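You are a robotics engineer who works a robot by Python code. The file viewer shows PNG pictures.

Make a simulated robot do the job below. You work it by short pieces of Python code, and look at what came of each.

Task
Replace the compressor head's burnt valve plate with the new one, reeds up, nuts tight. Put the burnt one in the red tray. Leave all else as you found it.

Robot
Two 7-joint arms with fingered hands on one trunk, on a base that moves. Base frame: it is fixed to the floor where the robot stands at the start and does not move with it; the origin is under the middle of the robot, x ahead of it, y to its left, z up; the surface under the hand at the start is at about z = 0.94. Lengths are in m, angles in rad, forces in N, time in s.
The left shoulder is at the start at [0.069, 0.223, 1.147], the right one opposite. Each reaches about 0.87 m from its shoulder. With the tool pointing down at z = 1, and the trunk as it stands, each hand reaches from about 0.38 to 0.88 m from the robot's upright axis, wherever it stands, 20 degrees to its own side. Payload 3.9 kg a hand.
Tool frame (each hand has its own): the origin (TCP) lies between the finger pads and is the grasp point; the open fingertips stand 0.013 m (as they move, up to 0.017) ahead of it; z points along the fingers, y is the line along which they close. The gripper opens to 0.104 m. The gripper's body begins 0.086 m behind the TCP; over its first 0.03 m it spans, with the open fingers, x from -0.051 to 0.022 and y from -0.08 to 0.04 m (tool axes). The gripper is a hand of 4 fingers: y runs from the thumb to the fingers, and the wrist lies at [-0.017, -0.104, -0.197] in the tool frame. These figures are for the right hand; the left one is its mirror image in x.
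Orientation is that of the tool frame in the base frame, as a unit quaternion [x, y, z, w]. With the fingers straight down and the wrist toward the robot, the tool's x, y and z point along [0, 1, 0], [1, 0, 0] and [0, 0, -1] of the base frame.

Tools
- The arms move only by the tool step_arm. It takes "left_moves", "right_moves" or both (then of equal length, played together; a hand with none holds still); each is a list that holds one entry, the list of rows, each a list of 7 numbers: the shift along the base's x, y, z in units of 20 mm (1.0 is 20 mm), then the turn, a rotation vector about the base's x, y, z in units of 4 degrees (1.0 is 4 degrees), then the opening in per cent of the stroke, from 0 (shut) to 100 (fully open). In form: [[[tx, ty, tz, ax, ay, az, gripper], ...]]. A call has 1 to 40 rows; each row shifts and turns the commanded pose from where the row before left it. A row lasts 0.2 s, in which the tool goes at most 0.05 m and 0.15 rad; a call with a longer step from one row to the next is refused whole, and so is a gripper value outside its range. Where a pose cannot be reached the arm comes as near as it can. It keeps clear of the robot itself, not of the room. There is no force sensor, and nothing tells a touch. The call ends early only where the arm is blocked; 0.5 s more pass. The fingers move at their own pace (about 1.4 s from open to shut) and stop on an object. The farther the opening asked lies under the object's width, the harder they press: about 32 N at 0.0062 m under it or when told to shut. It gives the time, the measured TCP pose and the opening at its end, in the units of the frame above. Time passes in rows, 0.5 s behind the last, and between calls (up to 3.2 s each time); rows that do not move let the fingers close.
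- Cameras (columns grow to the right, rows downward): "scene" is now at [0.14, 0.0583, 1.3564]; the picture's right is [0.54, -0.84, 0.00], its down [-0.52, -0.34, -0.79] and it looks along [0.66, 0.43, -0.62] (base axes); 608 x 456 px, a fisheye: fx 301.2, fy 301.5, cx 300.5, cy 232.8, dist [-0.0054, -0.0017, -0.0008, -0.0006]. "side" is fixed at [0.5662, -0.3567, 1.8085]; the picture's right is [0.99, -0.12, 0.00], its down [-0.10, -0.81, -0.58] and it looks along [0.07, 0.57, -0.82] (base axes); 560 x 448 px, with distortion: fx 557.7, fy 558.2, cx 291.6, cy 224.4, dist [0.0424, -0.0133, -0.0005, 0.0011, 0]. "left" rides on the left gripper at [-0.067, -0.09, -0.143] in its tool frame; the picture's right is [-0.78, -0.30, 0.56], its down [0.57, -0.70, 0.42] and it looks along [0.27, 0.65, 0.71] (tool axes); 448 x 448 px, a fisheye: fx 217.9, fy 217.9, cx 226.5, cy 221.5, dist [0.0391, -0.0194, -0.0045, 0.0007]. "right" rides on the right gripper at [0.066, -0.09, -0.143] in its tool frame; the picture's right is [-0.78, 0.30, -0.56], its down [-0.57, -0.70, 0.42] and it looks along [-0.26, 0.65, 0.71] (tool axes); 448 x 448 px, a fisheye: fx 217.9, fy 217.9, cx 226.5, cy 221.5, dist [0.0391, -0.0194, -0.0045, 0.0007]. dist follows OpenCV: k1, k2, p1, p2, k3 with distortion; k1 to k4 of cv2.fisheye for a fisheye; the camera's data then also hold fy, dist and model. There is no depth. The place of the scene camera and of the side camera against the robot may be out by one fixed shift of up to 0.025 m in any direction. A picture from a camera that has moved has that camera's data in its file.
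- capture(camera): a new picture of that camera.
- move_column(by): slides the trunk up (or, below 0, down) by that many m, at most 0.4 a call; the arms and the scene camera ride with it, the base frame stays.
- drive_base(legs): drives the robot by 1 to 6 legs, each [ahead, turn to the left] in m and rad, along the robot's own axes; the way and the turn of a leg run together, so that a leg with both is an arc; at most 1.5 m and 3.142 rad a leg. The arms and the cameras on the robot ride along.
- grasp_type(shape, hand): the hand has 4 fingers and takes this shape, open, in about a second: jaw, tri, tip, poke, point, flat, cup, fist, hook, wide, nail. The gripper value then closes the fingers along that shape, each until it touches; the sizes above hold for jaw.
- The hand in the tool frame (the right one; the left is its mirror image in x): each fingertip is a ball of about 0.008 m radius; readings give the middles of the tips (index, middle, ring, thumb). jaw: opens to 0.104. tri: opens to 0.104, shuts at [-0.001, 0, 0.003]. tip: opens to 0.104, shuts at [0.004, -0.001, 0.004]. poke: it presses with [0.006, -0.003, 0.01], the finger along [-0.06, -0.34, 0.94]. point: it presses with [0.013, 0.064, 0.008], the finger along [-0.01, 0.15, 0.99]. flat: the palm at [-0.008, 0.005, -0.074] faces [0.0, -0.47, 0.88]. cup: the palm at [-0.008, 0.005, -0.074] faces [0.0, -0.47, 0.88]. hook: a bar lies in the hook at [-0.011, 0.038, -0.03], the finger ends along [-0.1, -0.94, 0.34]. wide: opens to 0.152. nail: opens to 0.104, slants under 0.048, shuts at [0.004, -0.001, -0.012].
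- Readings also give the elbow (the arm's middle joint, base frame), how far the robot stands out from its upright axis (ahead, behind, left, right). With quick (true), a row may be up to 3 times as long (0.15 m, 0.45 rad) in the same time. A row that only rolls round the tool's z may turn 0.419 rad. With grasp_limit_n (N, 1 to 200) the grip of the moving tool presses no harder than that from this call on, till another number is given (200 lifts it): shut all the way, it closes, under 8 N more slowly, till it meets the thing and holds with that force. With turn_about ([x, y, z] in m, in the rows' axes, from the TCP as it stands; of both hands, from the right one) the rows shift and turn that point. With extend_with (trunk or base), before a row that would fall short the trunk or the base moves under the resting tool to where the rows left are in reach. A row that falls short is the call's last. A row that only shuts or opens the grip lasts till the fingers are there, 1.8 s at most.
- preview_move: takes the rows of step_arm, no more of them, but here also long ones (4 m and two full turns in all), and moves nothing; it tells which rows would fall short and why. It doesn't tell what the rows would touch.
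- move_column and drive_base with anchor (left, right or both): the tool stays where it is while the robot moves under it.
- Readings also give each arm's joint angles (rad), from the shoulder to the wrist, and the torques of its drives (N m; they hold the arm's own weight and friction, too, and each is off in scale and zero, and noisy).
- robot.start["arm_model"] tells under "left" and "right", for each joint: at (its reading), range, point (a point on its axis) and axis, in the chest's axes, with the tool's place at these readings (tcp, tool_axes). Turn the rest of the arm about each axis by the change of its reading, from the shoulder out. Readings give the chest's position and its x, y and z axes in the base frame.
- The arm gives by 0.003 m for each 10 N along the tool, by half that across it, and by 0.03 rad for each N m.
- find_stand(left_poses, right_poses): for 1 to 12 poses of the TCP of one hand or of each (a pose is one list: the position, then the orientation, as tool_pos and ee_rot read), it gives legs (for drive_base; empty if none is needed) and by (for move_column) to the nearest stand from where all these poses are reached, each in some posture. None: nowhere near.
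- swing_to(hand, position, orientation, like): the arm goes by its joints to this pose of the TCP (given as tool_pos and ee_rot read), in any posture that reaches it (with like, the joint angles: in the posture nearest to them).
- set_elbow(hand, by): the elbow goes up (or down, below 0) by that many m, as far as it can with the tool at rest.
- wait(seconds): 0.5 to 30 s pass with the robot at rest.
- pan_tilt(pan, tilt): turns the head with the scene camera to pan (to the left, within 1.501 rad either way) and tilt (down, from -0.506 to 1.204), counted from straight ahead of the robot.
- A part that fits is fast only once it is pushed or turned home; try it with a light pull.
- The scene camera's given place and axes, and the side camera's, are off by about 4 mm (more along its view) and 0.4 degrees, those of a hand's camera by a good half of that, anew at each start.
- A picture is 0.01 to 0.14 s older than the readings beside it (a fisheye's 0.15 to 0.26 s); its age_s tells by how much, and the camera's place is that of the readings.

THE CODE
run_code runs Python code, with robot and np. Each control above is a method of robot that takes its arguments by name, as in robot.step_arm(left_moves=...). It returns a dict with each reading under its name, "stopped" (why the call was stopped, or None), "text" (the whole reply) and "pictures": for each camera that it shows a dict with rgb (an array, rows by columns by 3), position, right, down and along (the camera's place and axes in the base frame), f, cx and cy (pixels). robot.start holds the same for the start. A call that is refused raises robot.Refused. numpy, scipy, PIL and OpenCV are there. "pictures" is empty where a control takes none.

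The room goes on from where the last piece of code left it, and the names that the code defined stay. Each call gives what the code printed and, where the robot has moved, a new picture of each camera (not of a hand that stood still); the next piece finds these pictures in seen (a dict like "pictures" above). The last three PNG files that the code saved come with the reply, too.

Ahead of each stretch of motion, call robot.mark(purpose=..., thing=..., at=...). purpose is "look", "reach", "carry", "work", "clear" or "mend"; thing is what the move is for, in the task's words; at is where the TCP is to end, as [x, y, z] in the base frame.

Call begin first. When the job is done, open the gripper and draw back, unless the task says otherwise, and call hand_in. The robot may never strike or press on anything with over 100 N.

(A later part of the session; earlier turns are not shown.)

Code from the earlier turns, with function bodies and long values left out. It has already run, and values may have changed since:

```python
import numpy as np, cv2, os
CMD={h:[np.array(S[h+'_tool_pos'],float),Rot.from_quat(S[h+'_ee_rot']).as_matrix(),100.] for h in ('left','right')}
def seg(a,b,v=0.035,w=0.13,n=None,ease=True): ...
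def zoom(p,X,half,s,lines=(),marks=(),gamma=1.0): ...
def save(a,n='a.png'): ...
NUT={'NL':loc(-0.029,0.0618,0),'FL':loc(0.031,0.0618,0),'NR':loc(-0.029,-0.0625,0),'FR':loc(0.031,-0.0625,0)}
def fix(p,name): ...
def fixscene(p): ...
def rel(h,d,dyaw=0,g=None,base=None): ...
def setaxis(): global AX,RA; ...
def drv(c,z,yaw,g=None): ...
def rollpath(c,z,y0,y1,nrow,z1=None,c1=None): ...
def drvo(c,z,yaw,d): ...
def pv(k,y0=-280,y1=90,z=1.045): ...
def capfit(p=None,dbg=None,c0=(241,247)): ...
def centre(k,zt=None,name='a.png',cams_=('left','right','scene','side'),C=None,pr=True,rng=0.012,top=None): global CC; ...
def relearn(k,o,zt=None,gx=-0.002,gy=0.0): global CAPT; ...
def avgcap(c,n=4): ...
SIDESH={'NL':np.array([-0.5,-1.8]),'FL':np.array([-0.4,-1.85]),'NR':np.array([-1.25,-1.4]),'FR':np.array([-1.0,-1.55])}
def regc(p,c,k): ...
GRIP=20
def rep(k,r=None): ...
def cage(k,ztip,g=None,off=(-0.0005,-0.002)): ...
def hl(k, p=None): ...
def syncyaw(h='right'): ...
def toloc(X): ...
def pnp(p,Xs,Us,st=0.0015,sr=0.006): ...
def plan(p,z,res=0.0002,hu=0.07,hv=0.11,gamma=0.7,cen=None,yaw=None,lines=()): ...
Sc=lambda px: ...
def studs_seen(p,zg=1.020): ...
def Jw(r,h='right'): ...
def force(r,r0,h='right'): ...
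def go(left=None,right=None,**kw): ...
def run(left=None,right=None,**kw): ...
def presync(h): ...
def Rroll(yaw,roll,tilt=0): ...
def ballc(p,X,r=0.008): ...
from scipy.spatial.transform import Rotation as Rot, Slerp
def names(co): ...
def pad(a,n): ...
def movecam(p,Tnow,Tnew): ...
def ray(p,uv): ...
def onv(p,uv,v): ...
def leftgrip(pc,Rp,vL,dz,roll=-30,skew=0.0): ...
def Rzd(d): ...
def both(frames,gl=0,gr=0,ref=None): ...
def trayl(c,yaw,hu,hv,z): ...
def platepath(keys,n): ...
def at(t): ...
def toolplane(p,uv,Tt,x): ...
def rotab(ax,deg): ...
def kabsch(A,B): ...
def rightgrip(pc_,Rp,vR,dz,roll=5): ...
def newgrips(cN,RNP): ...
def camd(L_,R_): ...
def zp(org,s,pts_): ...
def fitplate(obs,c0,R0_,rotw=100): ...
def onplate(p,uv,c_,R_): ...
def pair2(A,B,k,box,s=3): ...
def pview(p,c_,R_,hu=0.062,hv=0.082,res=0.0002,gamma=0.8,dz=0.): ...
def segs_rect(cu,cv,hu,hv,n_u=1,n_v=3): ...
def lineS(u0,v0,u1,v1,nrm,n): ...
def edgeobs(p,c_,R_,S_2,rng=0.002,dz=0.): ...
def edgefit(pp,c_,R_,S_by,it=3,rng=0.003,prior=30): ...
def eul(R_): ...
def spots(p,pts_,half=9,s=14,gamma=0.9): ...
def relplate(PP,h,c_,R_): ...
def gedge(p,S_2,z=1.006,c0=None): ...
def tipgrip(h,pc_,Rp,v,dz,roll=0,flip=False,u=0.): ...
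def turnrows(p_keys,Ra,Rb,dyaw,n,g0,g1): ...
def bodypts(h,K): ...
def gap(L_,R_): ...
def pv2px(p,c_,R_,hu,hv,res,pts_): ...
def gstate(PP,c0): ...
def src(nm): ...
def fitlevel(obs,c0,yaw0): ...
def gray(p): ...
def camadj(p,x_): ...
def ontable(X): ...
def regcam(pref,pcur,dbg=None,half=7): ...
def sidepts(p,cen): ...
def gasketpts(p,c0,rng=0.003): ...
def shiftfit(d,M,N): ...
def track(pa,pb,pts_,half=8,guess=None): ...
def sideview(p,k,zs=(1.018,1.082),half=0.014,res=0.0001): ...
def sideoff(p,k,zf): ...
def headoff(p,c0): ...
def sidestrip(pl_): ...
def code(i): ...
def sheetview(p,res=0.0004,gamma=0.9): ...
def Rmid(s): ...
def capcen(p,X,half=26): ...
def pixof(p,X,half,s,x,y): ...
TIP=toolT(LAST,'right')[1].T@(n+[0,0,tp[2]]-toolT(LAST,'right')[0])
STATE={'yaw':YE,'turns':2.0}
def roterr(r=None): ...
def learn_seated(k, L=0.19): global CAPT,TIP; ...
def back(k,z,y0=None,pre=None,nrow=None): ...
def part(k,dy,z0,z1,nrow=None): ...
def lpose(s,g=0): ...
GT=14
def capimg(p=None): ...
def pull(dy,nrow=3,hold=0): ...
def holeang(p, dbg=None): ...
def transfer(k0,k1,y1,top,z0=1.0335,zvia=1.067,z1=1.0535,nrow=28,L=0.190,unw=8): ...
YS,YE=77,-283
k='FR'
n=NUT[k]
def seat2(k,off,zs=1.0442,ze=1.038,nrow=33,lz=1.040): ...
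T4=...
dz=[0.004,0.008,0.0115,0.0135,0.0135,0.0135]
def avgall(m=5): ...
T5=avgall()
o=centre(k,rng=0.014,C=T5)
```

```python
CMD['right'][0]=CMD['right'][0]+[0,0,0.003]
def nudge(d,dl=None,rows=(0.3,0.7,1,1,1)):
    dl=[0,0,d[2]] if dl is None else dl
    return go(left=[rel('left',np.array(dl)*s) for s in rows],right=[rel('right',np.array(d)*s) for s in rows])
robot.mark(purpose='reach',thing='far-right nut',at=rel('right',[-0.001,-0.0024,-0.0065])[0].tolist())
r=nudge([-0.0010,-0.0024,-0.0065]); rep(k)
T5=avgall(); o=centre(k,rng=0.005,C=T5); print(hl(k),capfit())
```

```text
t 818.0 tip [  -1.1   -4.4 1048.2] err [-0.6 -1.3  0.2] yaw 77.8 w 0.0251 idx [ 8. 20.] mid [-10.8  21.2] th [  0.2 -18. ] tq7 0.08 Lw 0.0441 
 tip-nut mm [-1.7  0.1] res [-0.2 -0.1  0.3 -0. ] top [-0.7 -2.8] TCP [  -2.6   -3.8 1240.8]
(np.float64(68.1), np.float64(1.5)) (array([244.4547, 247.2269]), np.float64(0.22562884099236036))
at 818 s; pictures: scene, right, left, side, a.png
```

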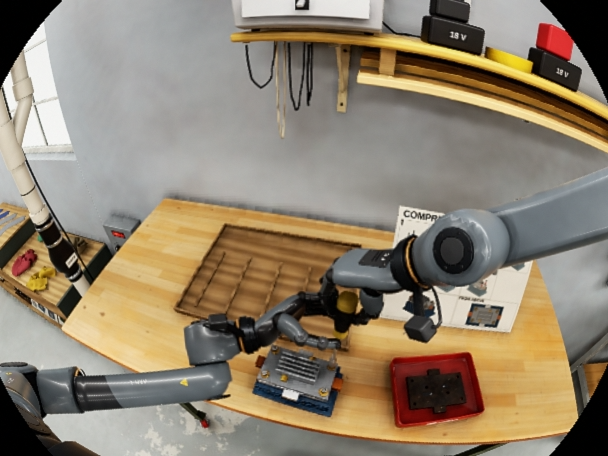

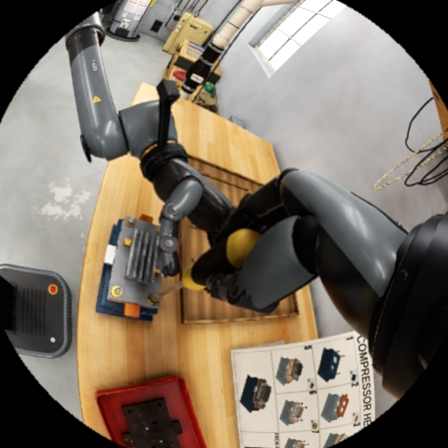

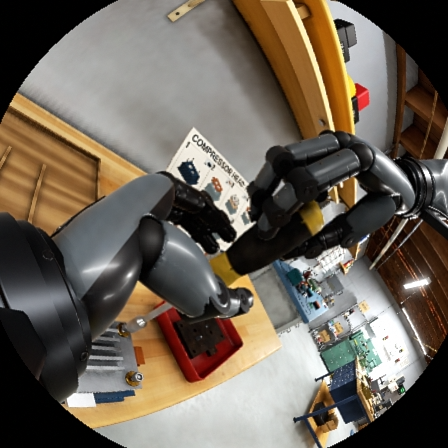

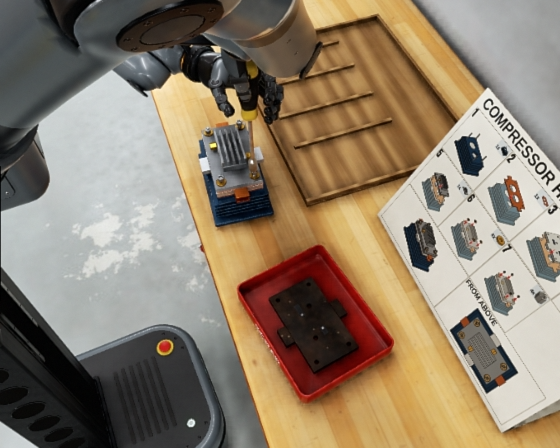

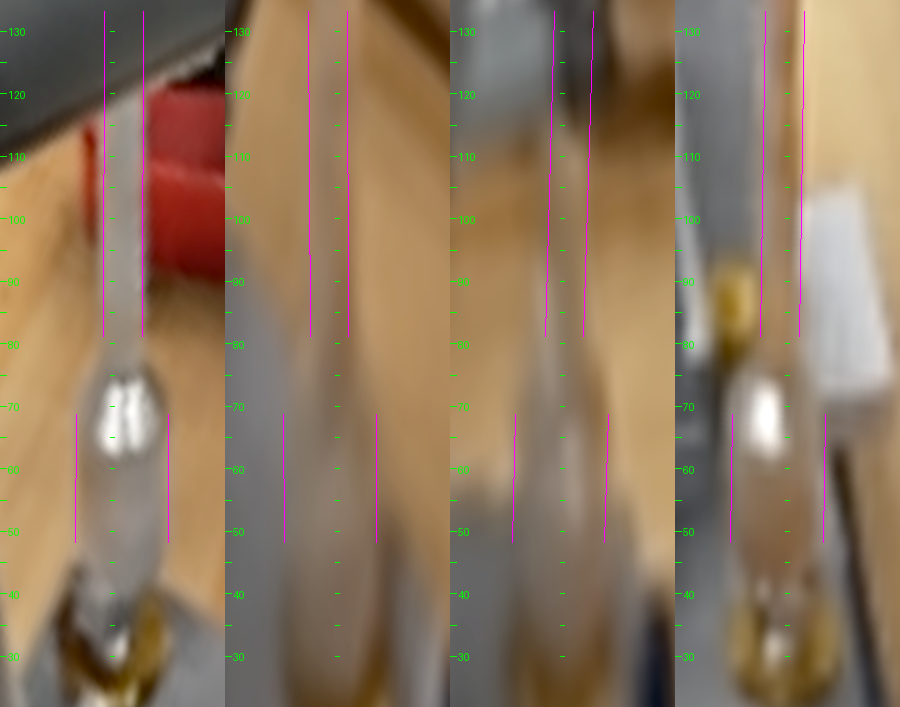

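```python
d=np.array([0.0015,0.0003,0]); 
Rp=[rel('right',d*s+[0,0,z]) for s,z in ((0.7,0),(1,-0.0005),(1,-0.002),(1,-0.0036),(1,-0.0046),(1,-0.0046),(1,-0.0046))]
robot.mark(purpose='work',thing='far-right nut',at=Rp[-1][0].tolist())
r=go(left=seg(tuple(CMD['left']),cage(k,1.042),n=4),right=Rp); rep(k)
T5=avgall(); o=centre(k,rng=0.005,C=T5); print(hl(k),capfit())
```

```text
t 819.5 tip [  -0.    -2.5 1044.6] err [-0.7 -0.9  1.2] yaw 77.7 w 0.0256 idx [ 8. 20.] mid [-10.8  21.2] th [  1.3 -18.5] tq7 0.04 Lw 0.0441 
 tip-nut mm [0.3 1.1] res [-0.1 -0.3  0.6  0.1] top [ 0.5 -1.7] TCP [  -1.2   -3.1 1237.2]
(np.float64(64.4), np.float64(-1.5)) (array([244.0622, 247.0919]), np.float64(0.23482645736860497))
at 820 s; pictures: scene, right, side, a.png
```

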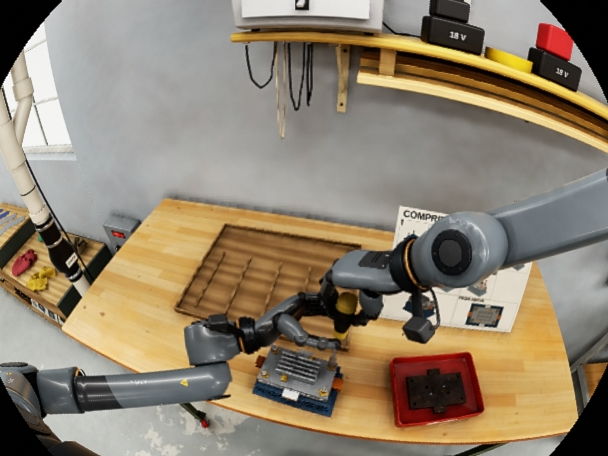

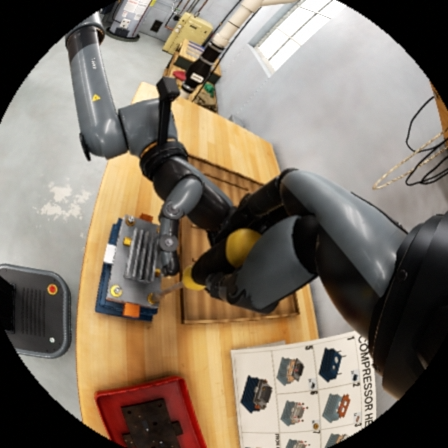

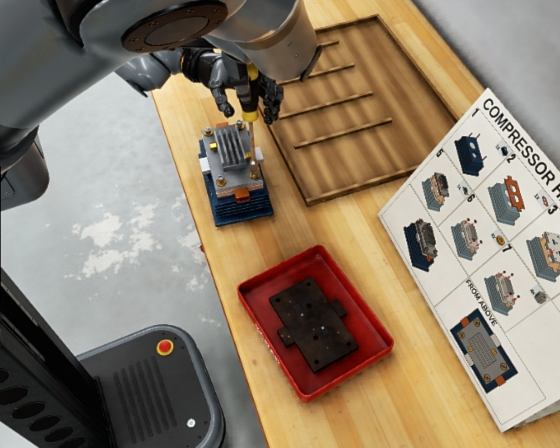

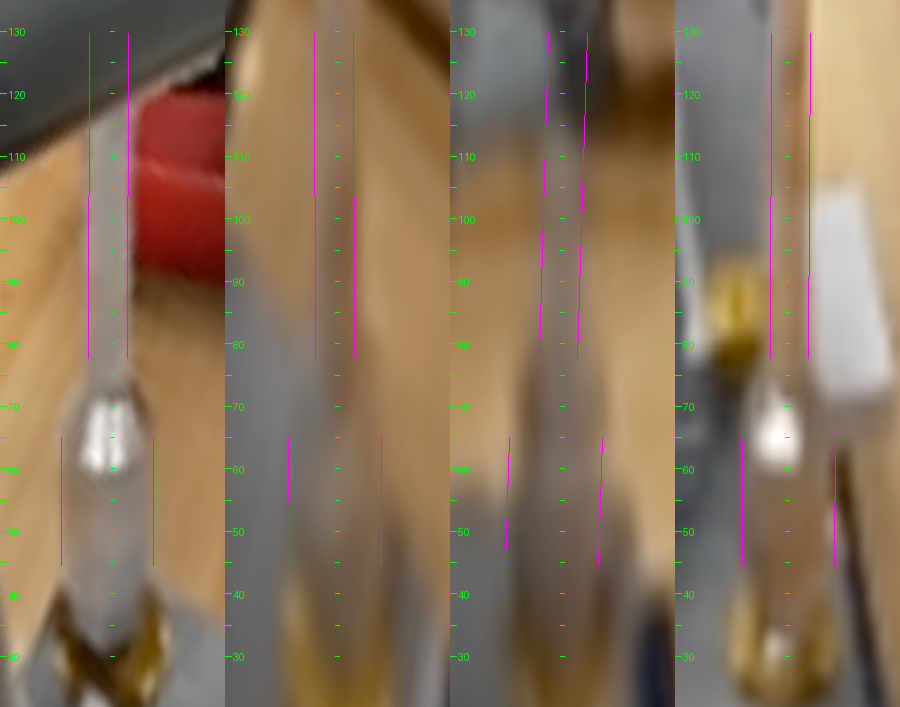

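```python
robot.mark(purpose='work',thing='far-right nut',at=drv(n,1.039,YE)[0].tolist())
STATE.update(turns=0.0)
ok=back(k,1.0438,pre=(0.0,0.0012))
o=centre(k,rng=0.006,cams_=('left','right','scene'))
```

```text
t 830.4 tip [  -0.8   -1.4 1044.5] err [-0.5 -1.6  0.7] yaw 77.7 w 0.0252 idx [ 8. 20.] mid [-11.1  19.8] th [ -0.5 -19.1] tq7 0.09 Lw 0.0428 
  hl (np.float64(66.6), np.float64(-3.6)) cap [244.2 245.5] rot [0.08 0.09 0.71]
 tip-nut mm [2.  0.6] res [ 0.1  0.1 -0.2] top [ 0.3 -0.8] TCP [  -1.    -1.5 1234.6]
at 830 s; pictures: scene, side, a.png
```

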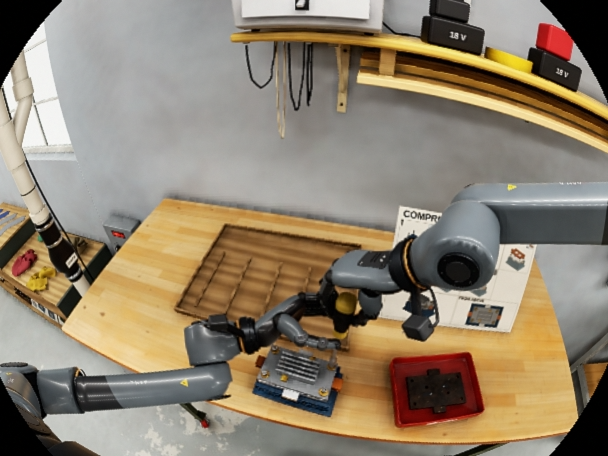

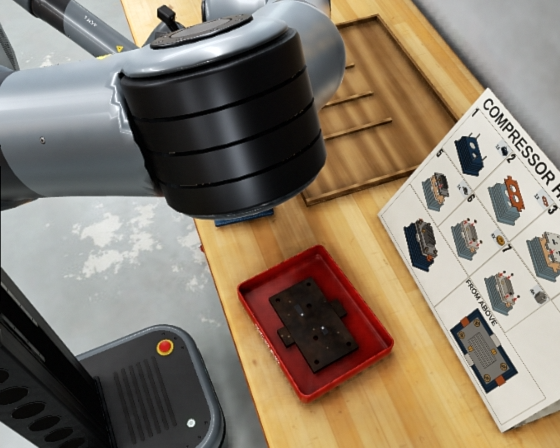

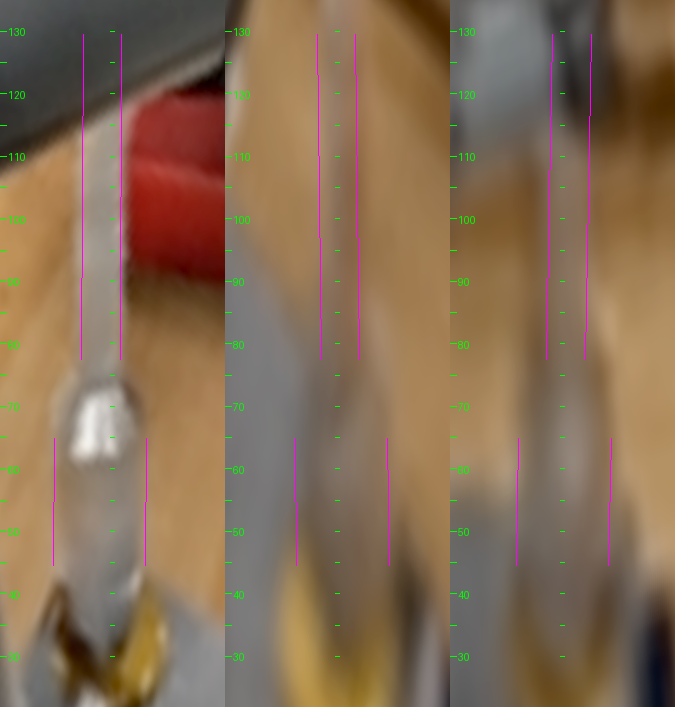

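```python
syncyaw()
o=np.array([0.0020,0.0003]); relearn(k,o,zt=1.0450,gx=-0.001,gy=0.0005); print(TIP,AX)
def feel(k,off,dy,z0,z1,nrow=12,lift=0.0007,fade=0.5):
    n=NUT[k]; p,R,g=CMD['right']; y0=STATE['yaw']; tc=p+R@TIP; zh=tc[2]; d=(tc-n)[:2]-np.array(off[:2]); q0=drvo(n,zh,y0,d); Rp=[]
    steps=((zh+lift,0.5),(zh+lift,1),((zh+z0)/2,1),(z0,1)) if zh-z0<0.003 else ((zh,0.6),(zh-0.25*(zh-z0),1),(zh-0.6*(zh-z0),1),(zh-0.9*(zh-z0),1),(z0,1))
    for z,f in steps:
        q=drvo(n,z,y0,d); Rp.append((q[0]+(p-q0[0])*(1-f),Slerp([0,1],Rot.from_matrix([R,q[1]]))(f).as_matrix(),GRIP))
    for i,(p_,R_,g_) in enumerate(rollpath(n,z0,y0,y0-dy,nrow,z1=z1)):
        f=1-(1-fade)*np.clip((i-3)/8,0,1); Rp.append((p_+np.array([d[0],d[1],0])*f,R_,g_))
    r=go(right=Rp,quick=True); STATE['yaw']=y0-dy; STATE['turns']+=dy/360; rep(k); print('  rot',np.round(roterr(),2),'hl',hl(k),'cap',np.round(capfit()[0],1),'d',np.round(d*1e3,1)); return r
print((CMD['right'][0]+CMD['right'][1]@TIP-n)*1e3)
r=feel(k,o,120,1.0438,1.0415)
o=centre(k,rng=0.008)
```

```text
rot err [0.08 0.09 0.71]
[-0.0029 -0.0044  0.1896] [-0.01   -0.0259  0.9996]
[   2.8082    1.6746 1044.319 ]
 t 833.9 tip [   1.6    1.  1043.7] err [0.4 0.  2.2] yaw -43.0 w 0.0249 idx [ 8. 20.] mid [-11.1  19.8] th [ -0.5 -19.1] tq7 0.01 Lw 0.0424 
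  rot [ 0.09 -0.24  0.03] hl (np.float64(65.5), np.float64(0.1)) cap [243.9 244.6] d [0.8 1.4]
 tip-nut mm [-0.9 -1.1] res [-0.2  0.3  0.   0.1] top [ 3.7 -2. ] TCP [   1.1    1.8 1233.3]
at 834 s; pictures: scene, right, side, a.png
```

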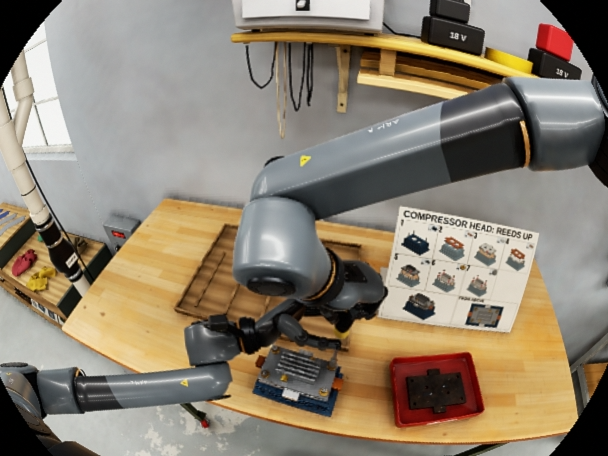

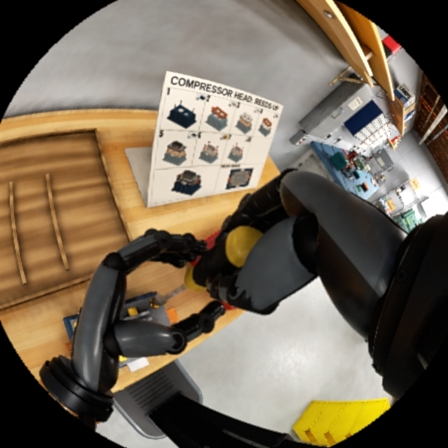

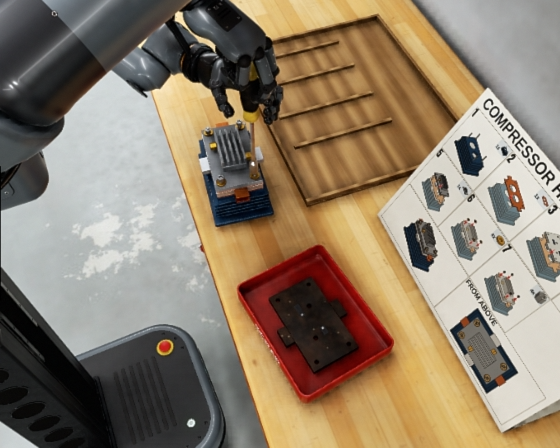

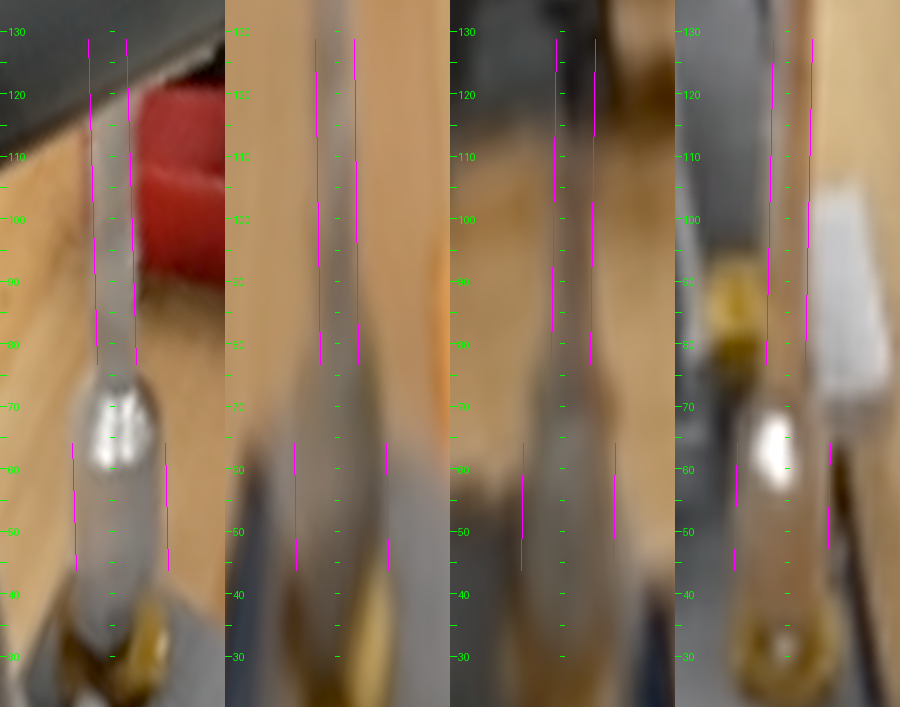

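```python
part(k,120,1.0428,1.0412)
o=centre(k,rng=0.008)
```

```text
t 836.5 tip [   1.     0.  1044.4] err [-0.1 -0.3  3.2] yaw -163.3 w 0.0251 idx [ 8.1 20.1] mid [-11.1  19.8] th [  0.6 -18.9] tq7 0.01 Lw 0.0424 
  turns 0.67 rot [ 0.1  -0.32 -0.33] hl (np.float64(62.0), np.float64(-2.0)) cap [242.2 243.6]
 tip-nut mm [0.2 1.6] res [-0.1  0.2  0.6 -0.1] top [ 0.2 -4.5] TCP [   0.7   -1.1 1234. ]
at 836 s; pictures: scene, right, side, a.png
```

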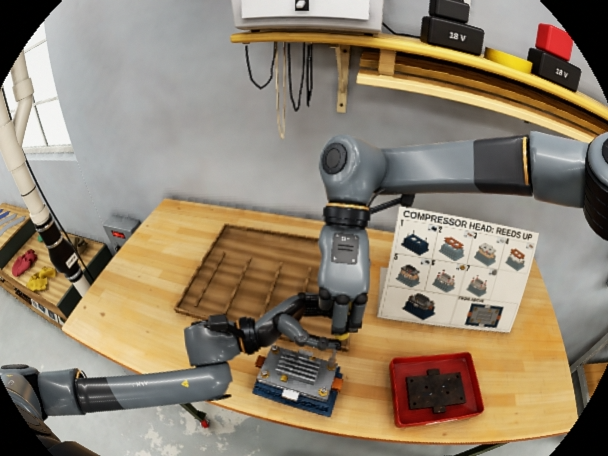

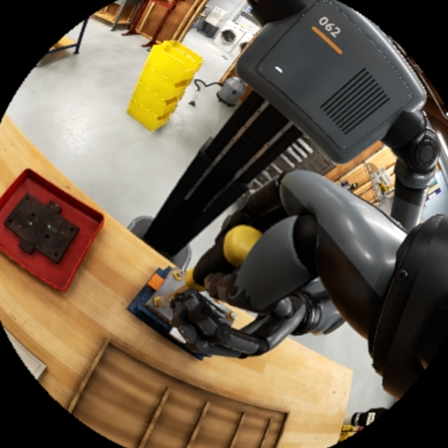

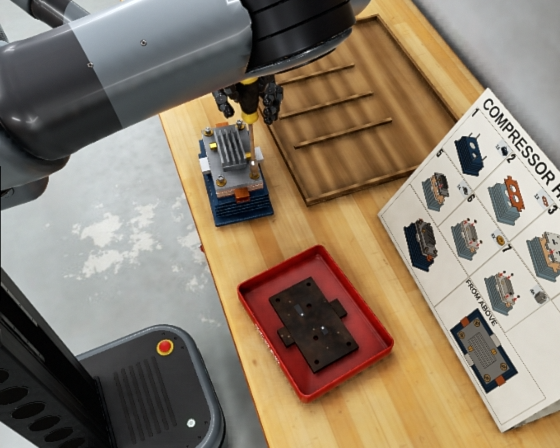

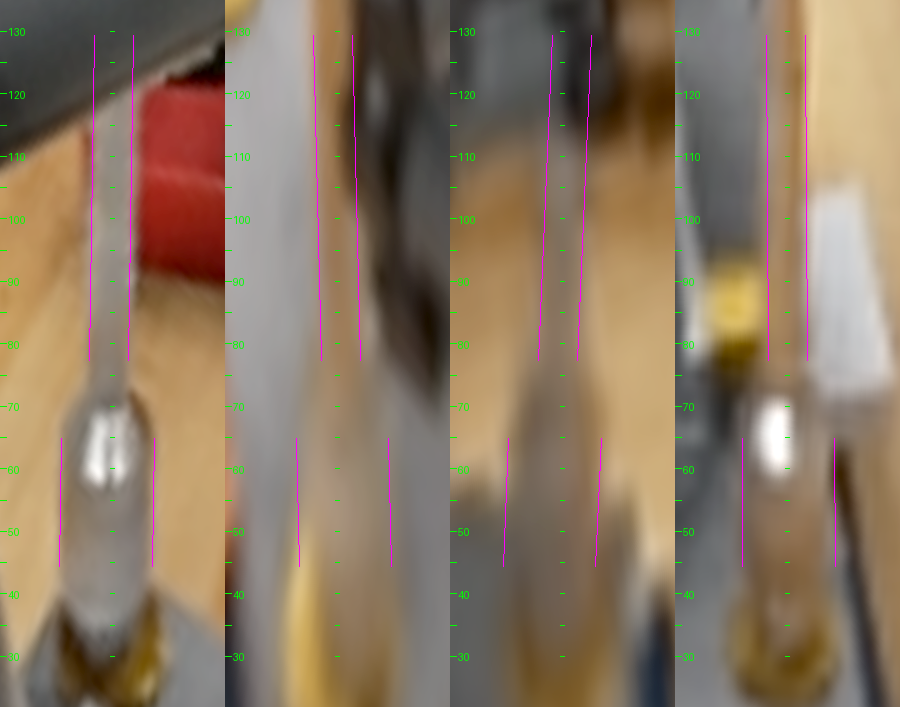

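```python
robot.mark(purpose='work',thing='far-right nut',at=rel('right',[0,0,0.004])[0].tolist())
r=go(right=[rel('right',[0,0,z]) for z in (0.002,0.0038,0.0042,0.0042)]); rep(k); print(np.round(roterr(),2))
T5=avgall(); o=centre(k,rng=0.006,C=T5); print(hl(k),capfit())
```

```text
t 837.4 tip [  -0.1   -2.  1045.7] err [-0.4 -1.9  0.3] yaw -163.2 w 0.0245 idx [ 8.1 20.1] mid [-11.1  19.8] th [  0.6 -18.9] tq7 0.09 Lw 0.0424 
[-0.01 -0.09 -0.17]
 tip-nut mm [-0.3 -3. ] res [ 0.6 -0.2 -1.7  0.3] top [ 0.2 -4.4] TCP [   0.4   -2.7 1235.3]
(np.float64(68.9), np.float64(0.7)) (array([243.5931, 244.846 ]), np.float64(0.21890499197627242))
at 837 s; pictures: scene, side, a.png
```

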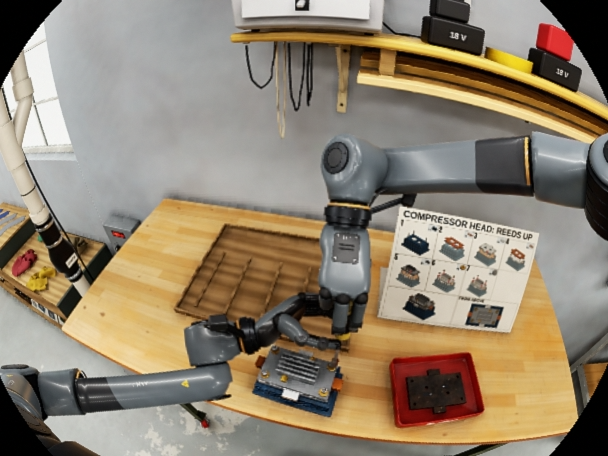

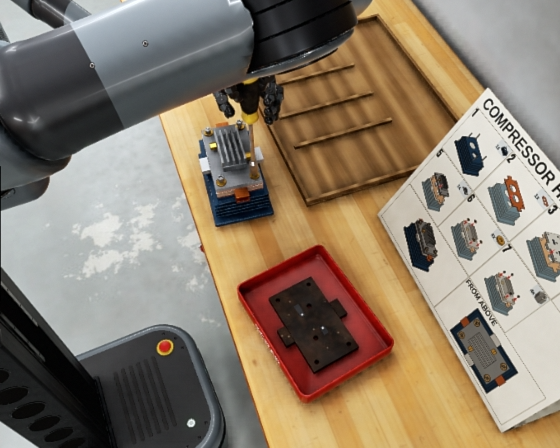

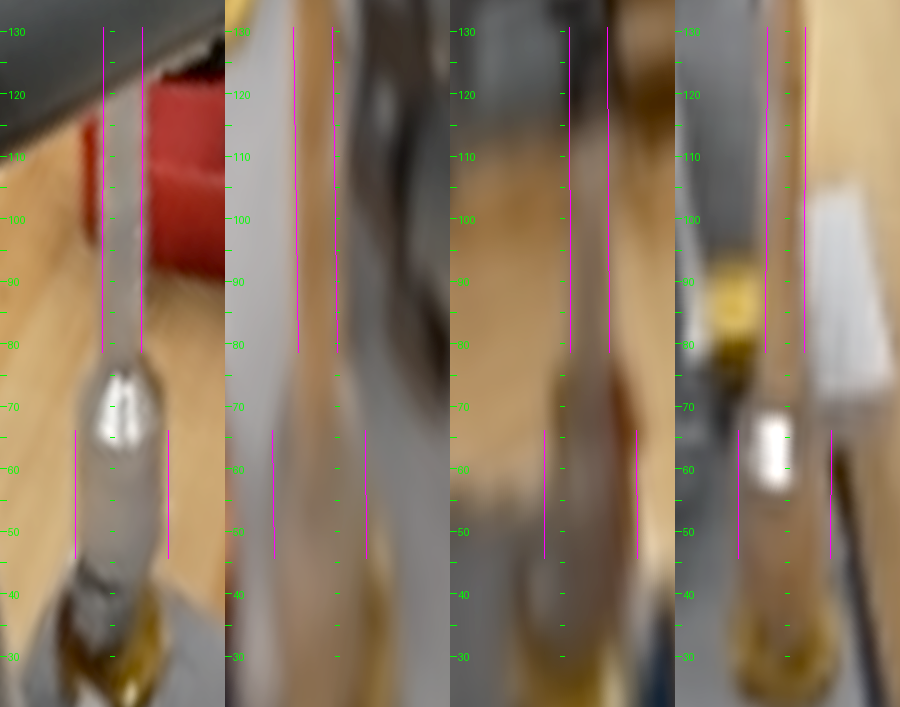

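```python
relearn(k,np.array([-0.0004,-0.0028]),zt=1.0457,gx=0.0005,gy=0.0); print(TIP,AX)
y0=STATE['yaw']; c_=n+[0.0002,0.0002,0]; p,R,g=CMD['right']; q=drv(c_,1.0452,y0)
Rp=[((p+q[0])/2,q[1],GRIP),q]+rollpath(c_,1.0448,y0,YE,16,z1=1.0426)
r=go(right=Rp,quick=True); STATE['turns']+=(y0-YE)/360; STATE['yaw']=YE; rep(k); print('  rot',np.round(roterr(),2),'hl',hl(k),'cap',np.round(capfit()[0],1))
T5=avgall(); o=centre(k,rng=0.006,C=T5)
```

```text
[-0.0022 -0.0038  0.1896] [-0.0141 -0.0203  0.9997]
 t 841.4 tip [   0.    -1.4 1045.3] err [ 0.3 -1.3  2.7] yaw 76.7 w 0.0252 idx [ 8.1 20.1] mid [-11.1  19.8] th [  0.6 -18.9] tq7 0.06 Lw 0.0424 
  rot [-0.09  0.14 -0.32] hl (np.float64(63.4), np.float64(0.4)) cap [244.2 245.6]
 tip-nut mm [-2.2  0.2] res [-0.  -0.3  0.5  0.1] top [ 1.  -1.5] TCP [   1.    -1.2 1234.9]
at 841 s; pictures: scene, right, side, a.png
```

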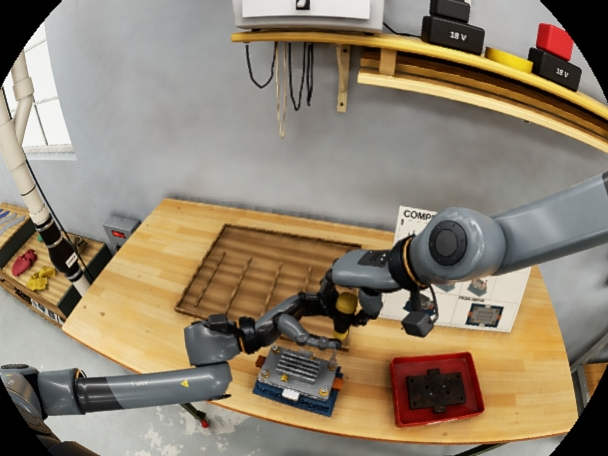

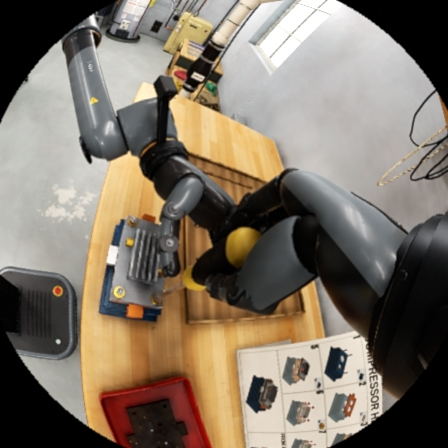

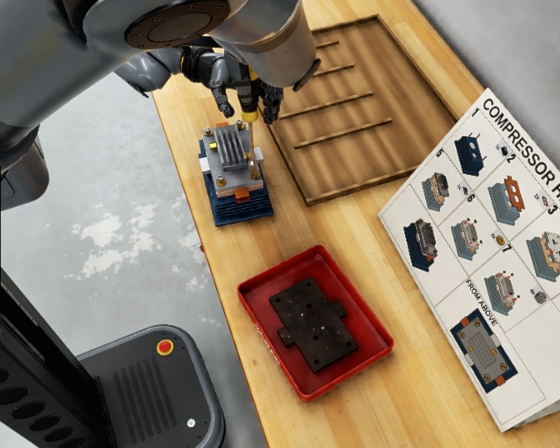

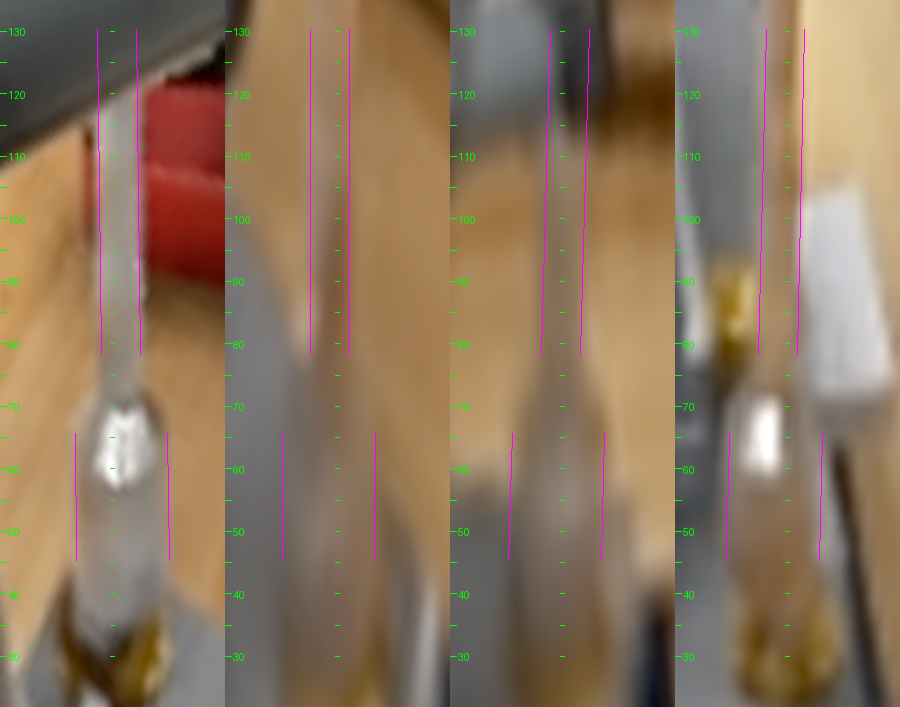

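```python
ok=back(k,1.0438,pre=(0.0006,0.0004))
T5=avgall(); o=centre(k,rng=0.006,C=T5,cams_=('left','right','scene'))
q=regc(T5['left'],'left',k); save(zoom(q,n+[0,0,1.048],26,14,gamma=0.7),'b.png')
```

```text
t 851.6 tip [  -0.7   -2.3 1044.4] err [-0.3 -2.5  0.6] yaw 76.9 w 0.0238 idx [10.  21.6] mid [-11.1  19.2] th [ -0.3 -18.8] tq7 0.01 Lw 0.0416 
  hl (np.float64(65.4), np.float64(-1.3)) cap [241.9 244.7] rot [ 0.08  0.11 -0.1 ]
 tip-nut mm [0.8 0.6] res [-0.1 -0.1  0.2] top [-1.6 -1.7] TCP [  -0.8   -2.4 1234.5]
at 852 s; pictures: scene, side, a.png, b.png
```

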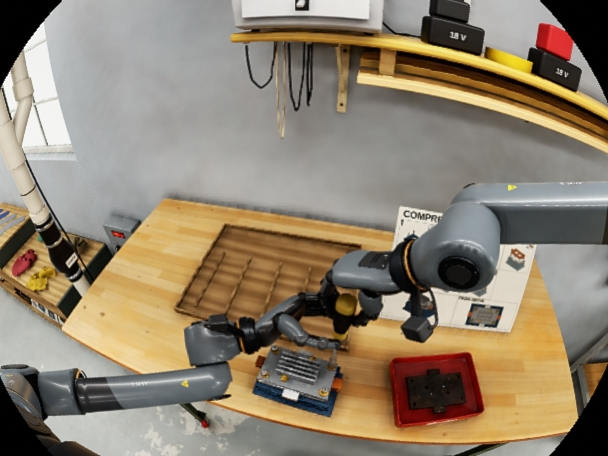

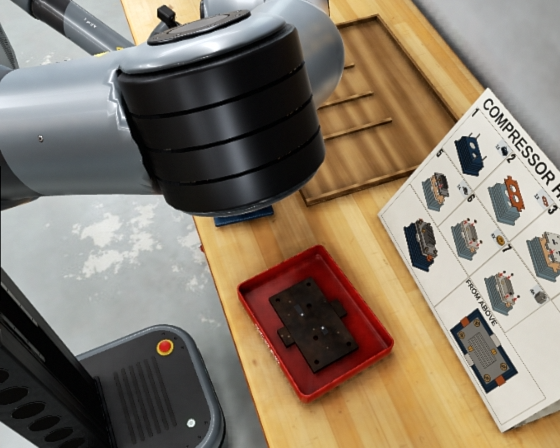

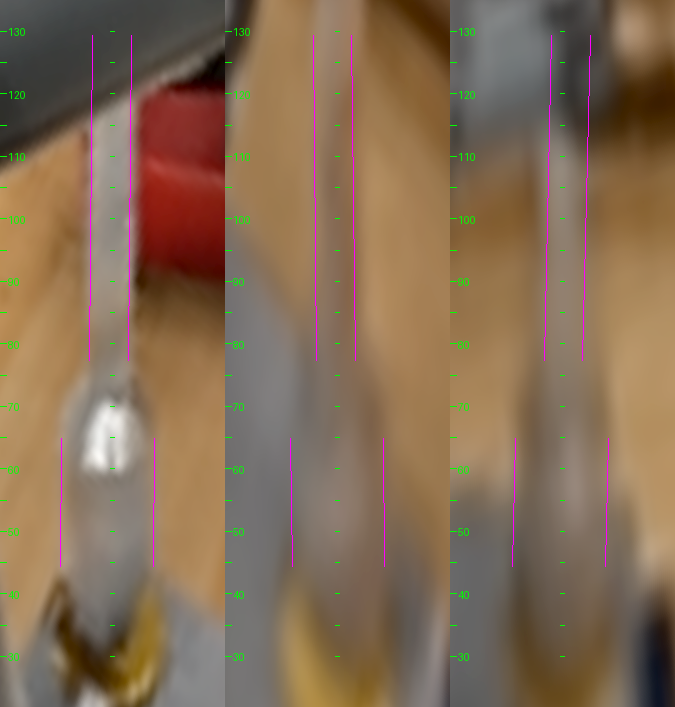

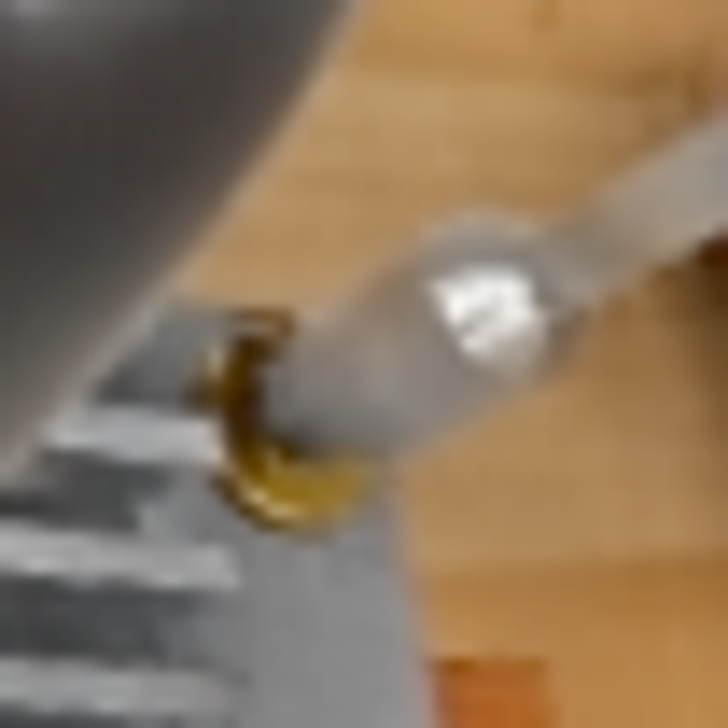

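```python
CMD['right'][0]=CMD['right'][0]+[0,-0.0018,0.0006]
relearn(k,np.array([0.0007,0.0006]),zt=1.0444,gx=0.0008,gy=0.0003); print(TIP,AX)
def ride(k,dy,z0,z1,nrow=13,c=(0.0002,0.0002)):
    n=NUT[k]; y0=STATE['yaw']; c_=n+[c[0],c[1],0]; p,R,g=CMD['right']; q0=drv(c_,z0,y0); d=p-q0[0]; rv=Rot.from_matrix(R@q0[1].T).as_rotvec(); Rp=[]
    for i,(p_,R_,g_) in enumerate(rollpath(c_,z0,y0,y0-dy,nrow,z1=z1)):
        f=max(0,1-(i+1)/4); Rp.append((p_+d*f,Rot.from_rotvec(rv*f).as_matrix()@R_,g_))
    r=go(right=Rp,quick=True); STATE['yaw']=y0-dy; STATE['turns']+=dy/360; rep(k); print('  turns %.2f'%STATE['turns'],'rot',np.round(roterr(),2),'hl',hl(k),'cap',np.round(capfit()[0],1)); return r
r=ride(k,130,1.0440,1.0418,nrow=15)
T5=avgall(3); o=centre(k,rng=0.006,C=T5)
```

```text
[-0.0012 -0.0036  0.1901] [-0.0104 -0.0203  0.9997]
 t 855.1 tip [   0.4    1.1 1040.9] err [-0.4  0.3 -0.9] yaw -53.0 w 0.0236 idx [10.  21.6] mid [-11.1  19.2] th [ -0.3 -18.8] tq7 0.11 Lw 0.0416 
  turns 1.36 rot [ 0.18 -0.17 -0.02] hl (np.float64(61.1), np.float64(-2.0)) cap [240.1 244.4]
 tip-nut mm [ 0.4 -1.1] res [ 0.3 -0.6 -0.2 -0.2] top [2.4 1.5] TCP [  -1.     0.3 1231. ]
at 855 s; pictures: scene, right, side, a.png
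```

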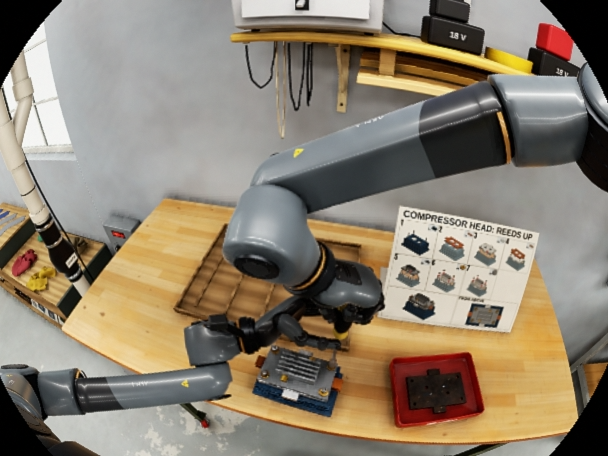

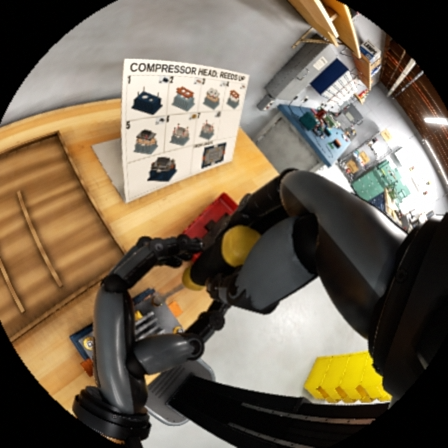

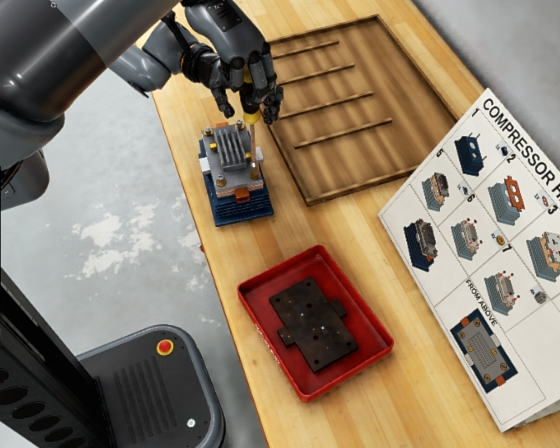

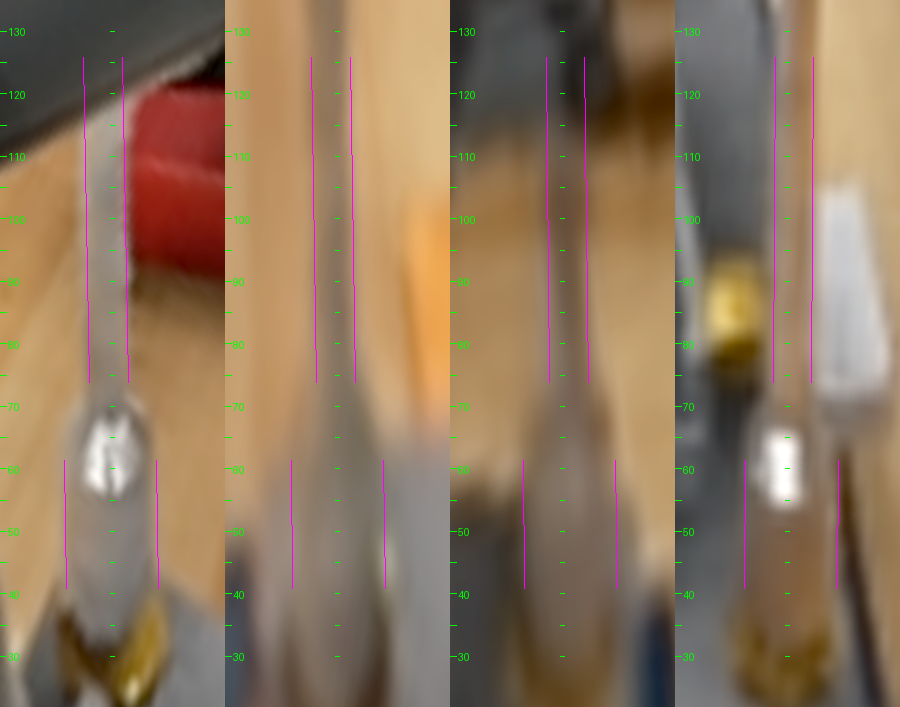

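```python
r=ride(k,230,1.0415,1.0385,nrow=21)
def stroke(k,z0,z1,parts,g=None):
    global GRIP
    G0=GRIP
    if g is not None: GRIP=g
    try:
        ok=back(k,z0); c0=capfit()[0]; e0=roterr()[2]; done=0; tot=sum(parts)
        if not ok: return 'bad grip'
        for dy in parts:
            r=ride(k,dy,z0+(z1-z0)*done/tot,z0+(z1-z0)*(done+dy)/tot,nrow=max(4,int(np.ceil(dy/11)))); done+=dy
            c=capfit()[0]; e=roterr()[2]-e0; t7=r['right_joint torques'][-1]; th=r['right_fingertips'][3][0]*1e3
            if r['stopped'] or e>0.45 or t7>0.2 or th<-1.8 or (c-c0)@[0.7,0.7]>2.5: return 'resists e %.2f t7 %.2f th %.1f dc %s'%(e,t7,th,np.round(c-c0,1))
        return None
    finally: GRIP=G0
robot.mark(purpose='work',thing='far-right nut',at=drv(n,1.0375,YE)[0].tolist())
print(stroke(k,1.0382,1.0372,[180,180]))
o=centre(k,rng=0.005)
```

```text
t 859.7 tip [  -0.1   -0.1 1036.5] err [ 0.5 -0.1 -2. ] yaw 76.9 w 0.0236 idx [10.  21.6] mid [-11.1  19.2] th [ -0.3 -18.8] tq7 0.05 Lw 0.0416 
  turns 2.00 rot [-0.05  0.24 -0.1 ] hl (np.float64(55.6), np.float64(-1.5)) cap [240.6 244.1]
 t 869.5 tip [   0.6    1.7 1037.1] err [ 0.2  1.2 -1.1] yaw 76.7 w 0.0239 idx [ 9.3 20. ] mid [-10.7  18.2] th [ -0.3 -18.8] tq7 0.14 Lw 0.0421 
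  hl (np.float64(55.6), np.float64(-1.2)) cap [240.  245.3] rot [ 0.17 -0.13 -0.33]
 t 873.4 tip [  -0.3    2.3 1037. ] err [-0.8  1.5 -0.7] yaw -103.2 w 0.0226 idx [ 9.3 20. ] mid [-11.   18.3] th [ -0.3 -20. ] tq7 0.06 Lw 0.0421 
  turns 2.50 rot [ 0.16 -0.1  -0.21] hl (np.float64(55.8), np.float64(-1.1)) cap [238.1 245.5]
 t 877.3 tip [  -1.1    1.2 1037.1] err [-0.3  0.7 -0.1] yaw 76.7 w 0.0226 idx [ 9.3 20. ] mid [-11.   18.3] th [ -0.3 -20. ] tq7 0.08 Lw 0.0421 
  turns 3.00 rot [ 0.1   0.31 -0.32] hl (np.float64(53.2), np.float64(-0.7)) cap [238.3 245.8]
None
 tip-nut mm [-0.1  0.2] res [-0.6  0.8 -0.3 -0.5] top [-2.   2.6] TCP [   0.1    1.2 1227.2]
at 877 s; pictures: scene, right, side, a.png
```

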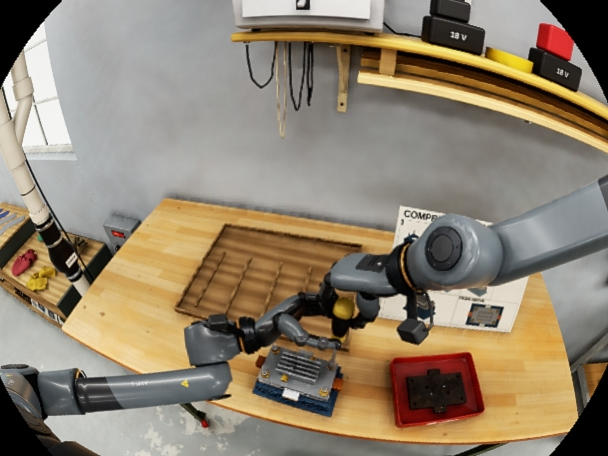

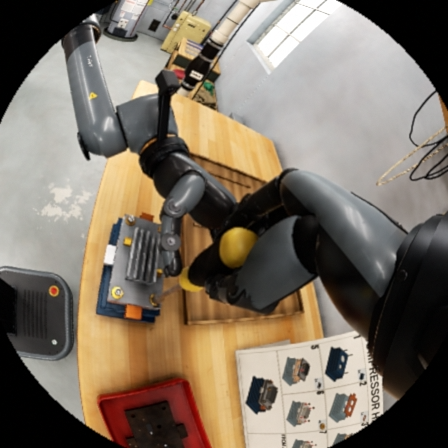

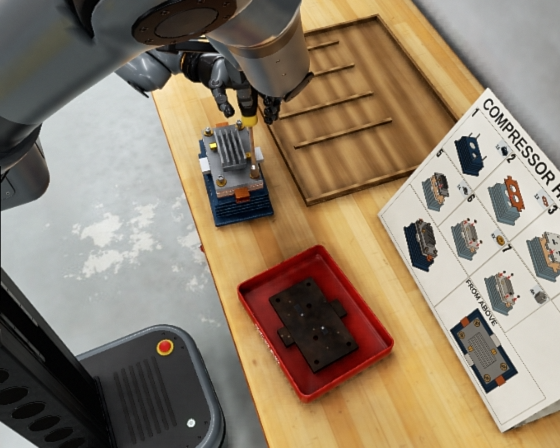

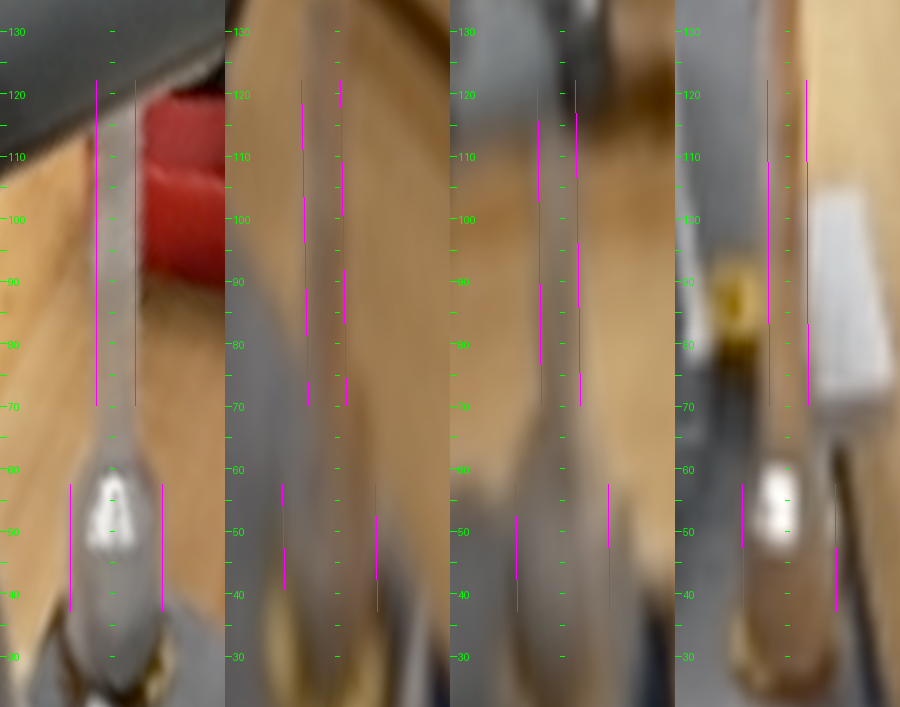

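```python
CMD['right'][0]=CMD['right'][0]+[0,0.0009,-0.0006]
robot.mark(purpose='work',thing='far-right nut',at=drv(n,1.035,YE)[0].tolist())
res=stroke(k,1.0352,1.035,[90]*4,g=GT); print(res)
o=centre(k,rng=0.005)
```

```text
t 886.7 tip [   0.8    1.5 1035. ] err [ 0.7  0.2 -0.2] yaw 76.8 w 0.0214 idx [ 9.3 20. ] mid [-11.   16.6] th [ -0.5 -19.5] tq7 0.09 Lw 0.0433 
  hl (np.float64(54.1), np.float64(-0.8)) cap [237.9 244.3] rot [ 0.41 -0.05 -0.21]
 t 889.6 tip [  -0.2    0.9 1035.4] err [-0.3  0.2  0.2] yaw -13.2 w 0.0211 idx [ 9.3 20. ] mid [-11.   16.6] th [ -0.5 -19.5] tq7 0.06 Lw 0.0433 
  turns 3.25 rot [ 0.15  0.04 -0.23] hl (np.float64(54.2), np.float64(-0.8)) cap [236.9 244.3]
 t 891.9 tip [   2.6    0.2 1036.4] err [1.2 0.2 1.3] yaw -103.0 w 0.0204 idx [ 9.3 20. ] mid [-10.8  15.8] th [ -0.5 -19.5] tq7 0.14 Lw 0.0433 
  turns 3.50 rot [-0.06 -0.35  0.03] hl (np.float64(55.6), np.float64(-0.5)) cap [235.6 243. ]
 t 894.5 tip [   2.8    0.8 1035.9] err [2.1 0.4 0.8] yaw 166.9 w 0.0209 idx [ 9.3 20. ] mid [-10.9  15.8] th [ -0.5 -19.5] tq7 0.07 Lw 0.0433 
  turns 3.75 rot [ 0.08 -0.15 -0.08] hl (np.float64(55.0), np.float64(-1.2)) cap [236.  243.6]
 t 896.8 tip [  -0.3   -1.3 1036. ] err [-0.4 -0.8  1. ] yaw 76.9 w 0.0196 idx [ 9.1 18.9] mid [-11.   16.7] th [ -0.1 -19.1] tq7 0.13 Lw 0.0433 
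  turns 4.00 rot [-0.2   0.04 -0.1 ] hl (np.float64(53.6), np.float64(-0.6)) cap [236.9 244.7]
None
 tip-nut mm [ 0.2 -0.3] res [-0.1 -0.5  0.9  0.1] top [-1.3  0.7] TCP [   1.9   -0.8 1226.1]
at 897 s; pictures: scene, side, a.png
```

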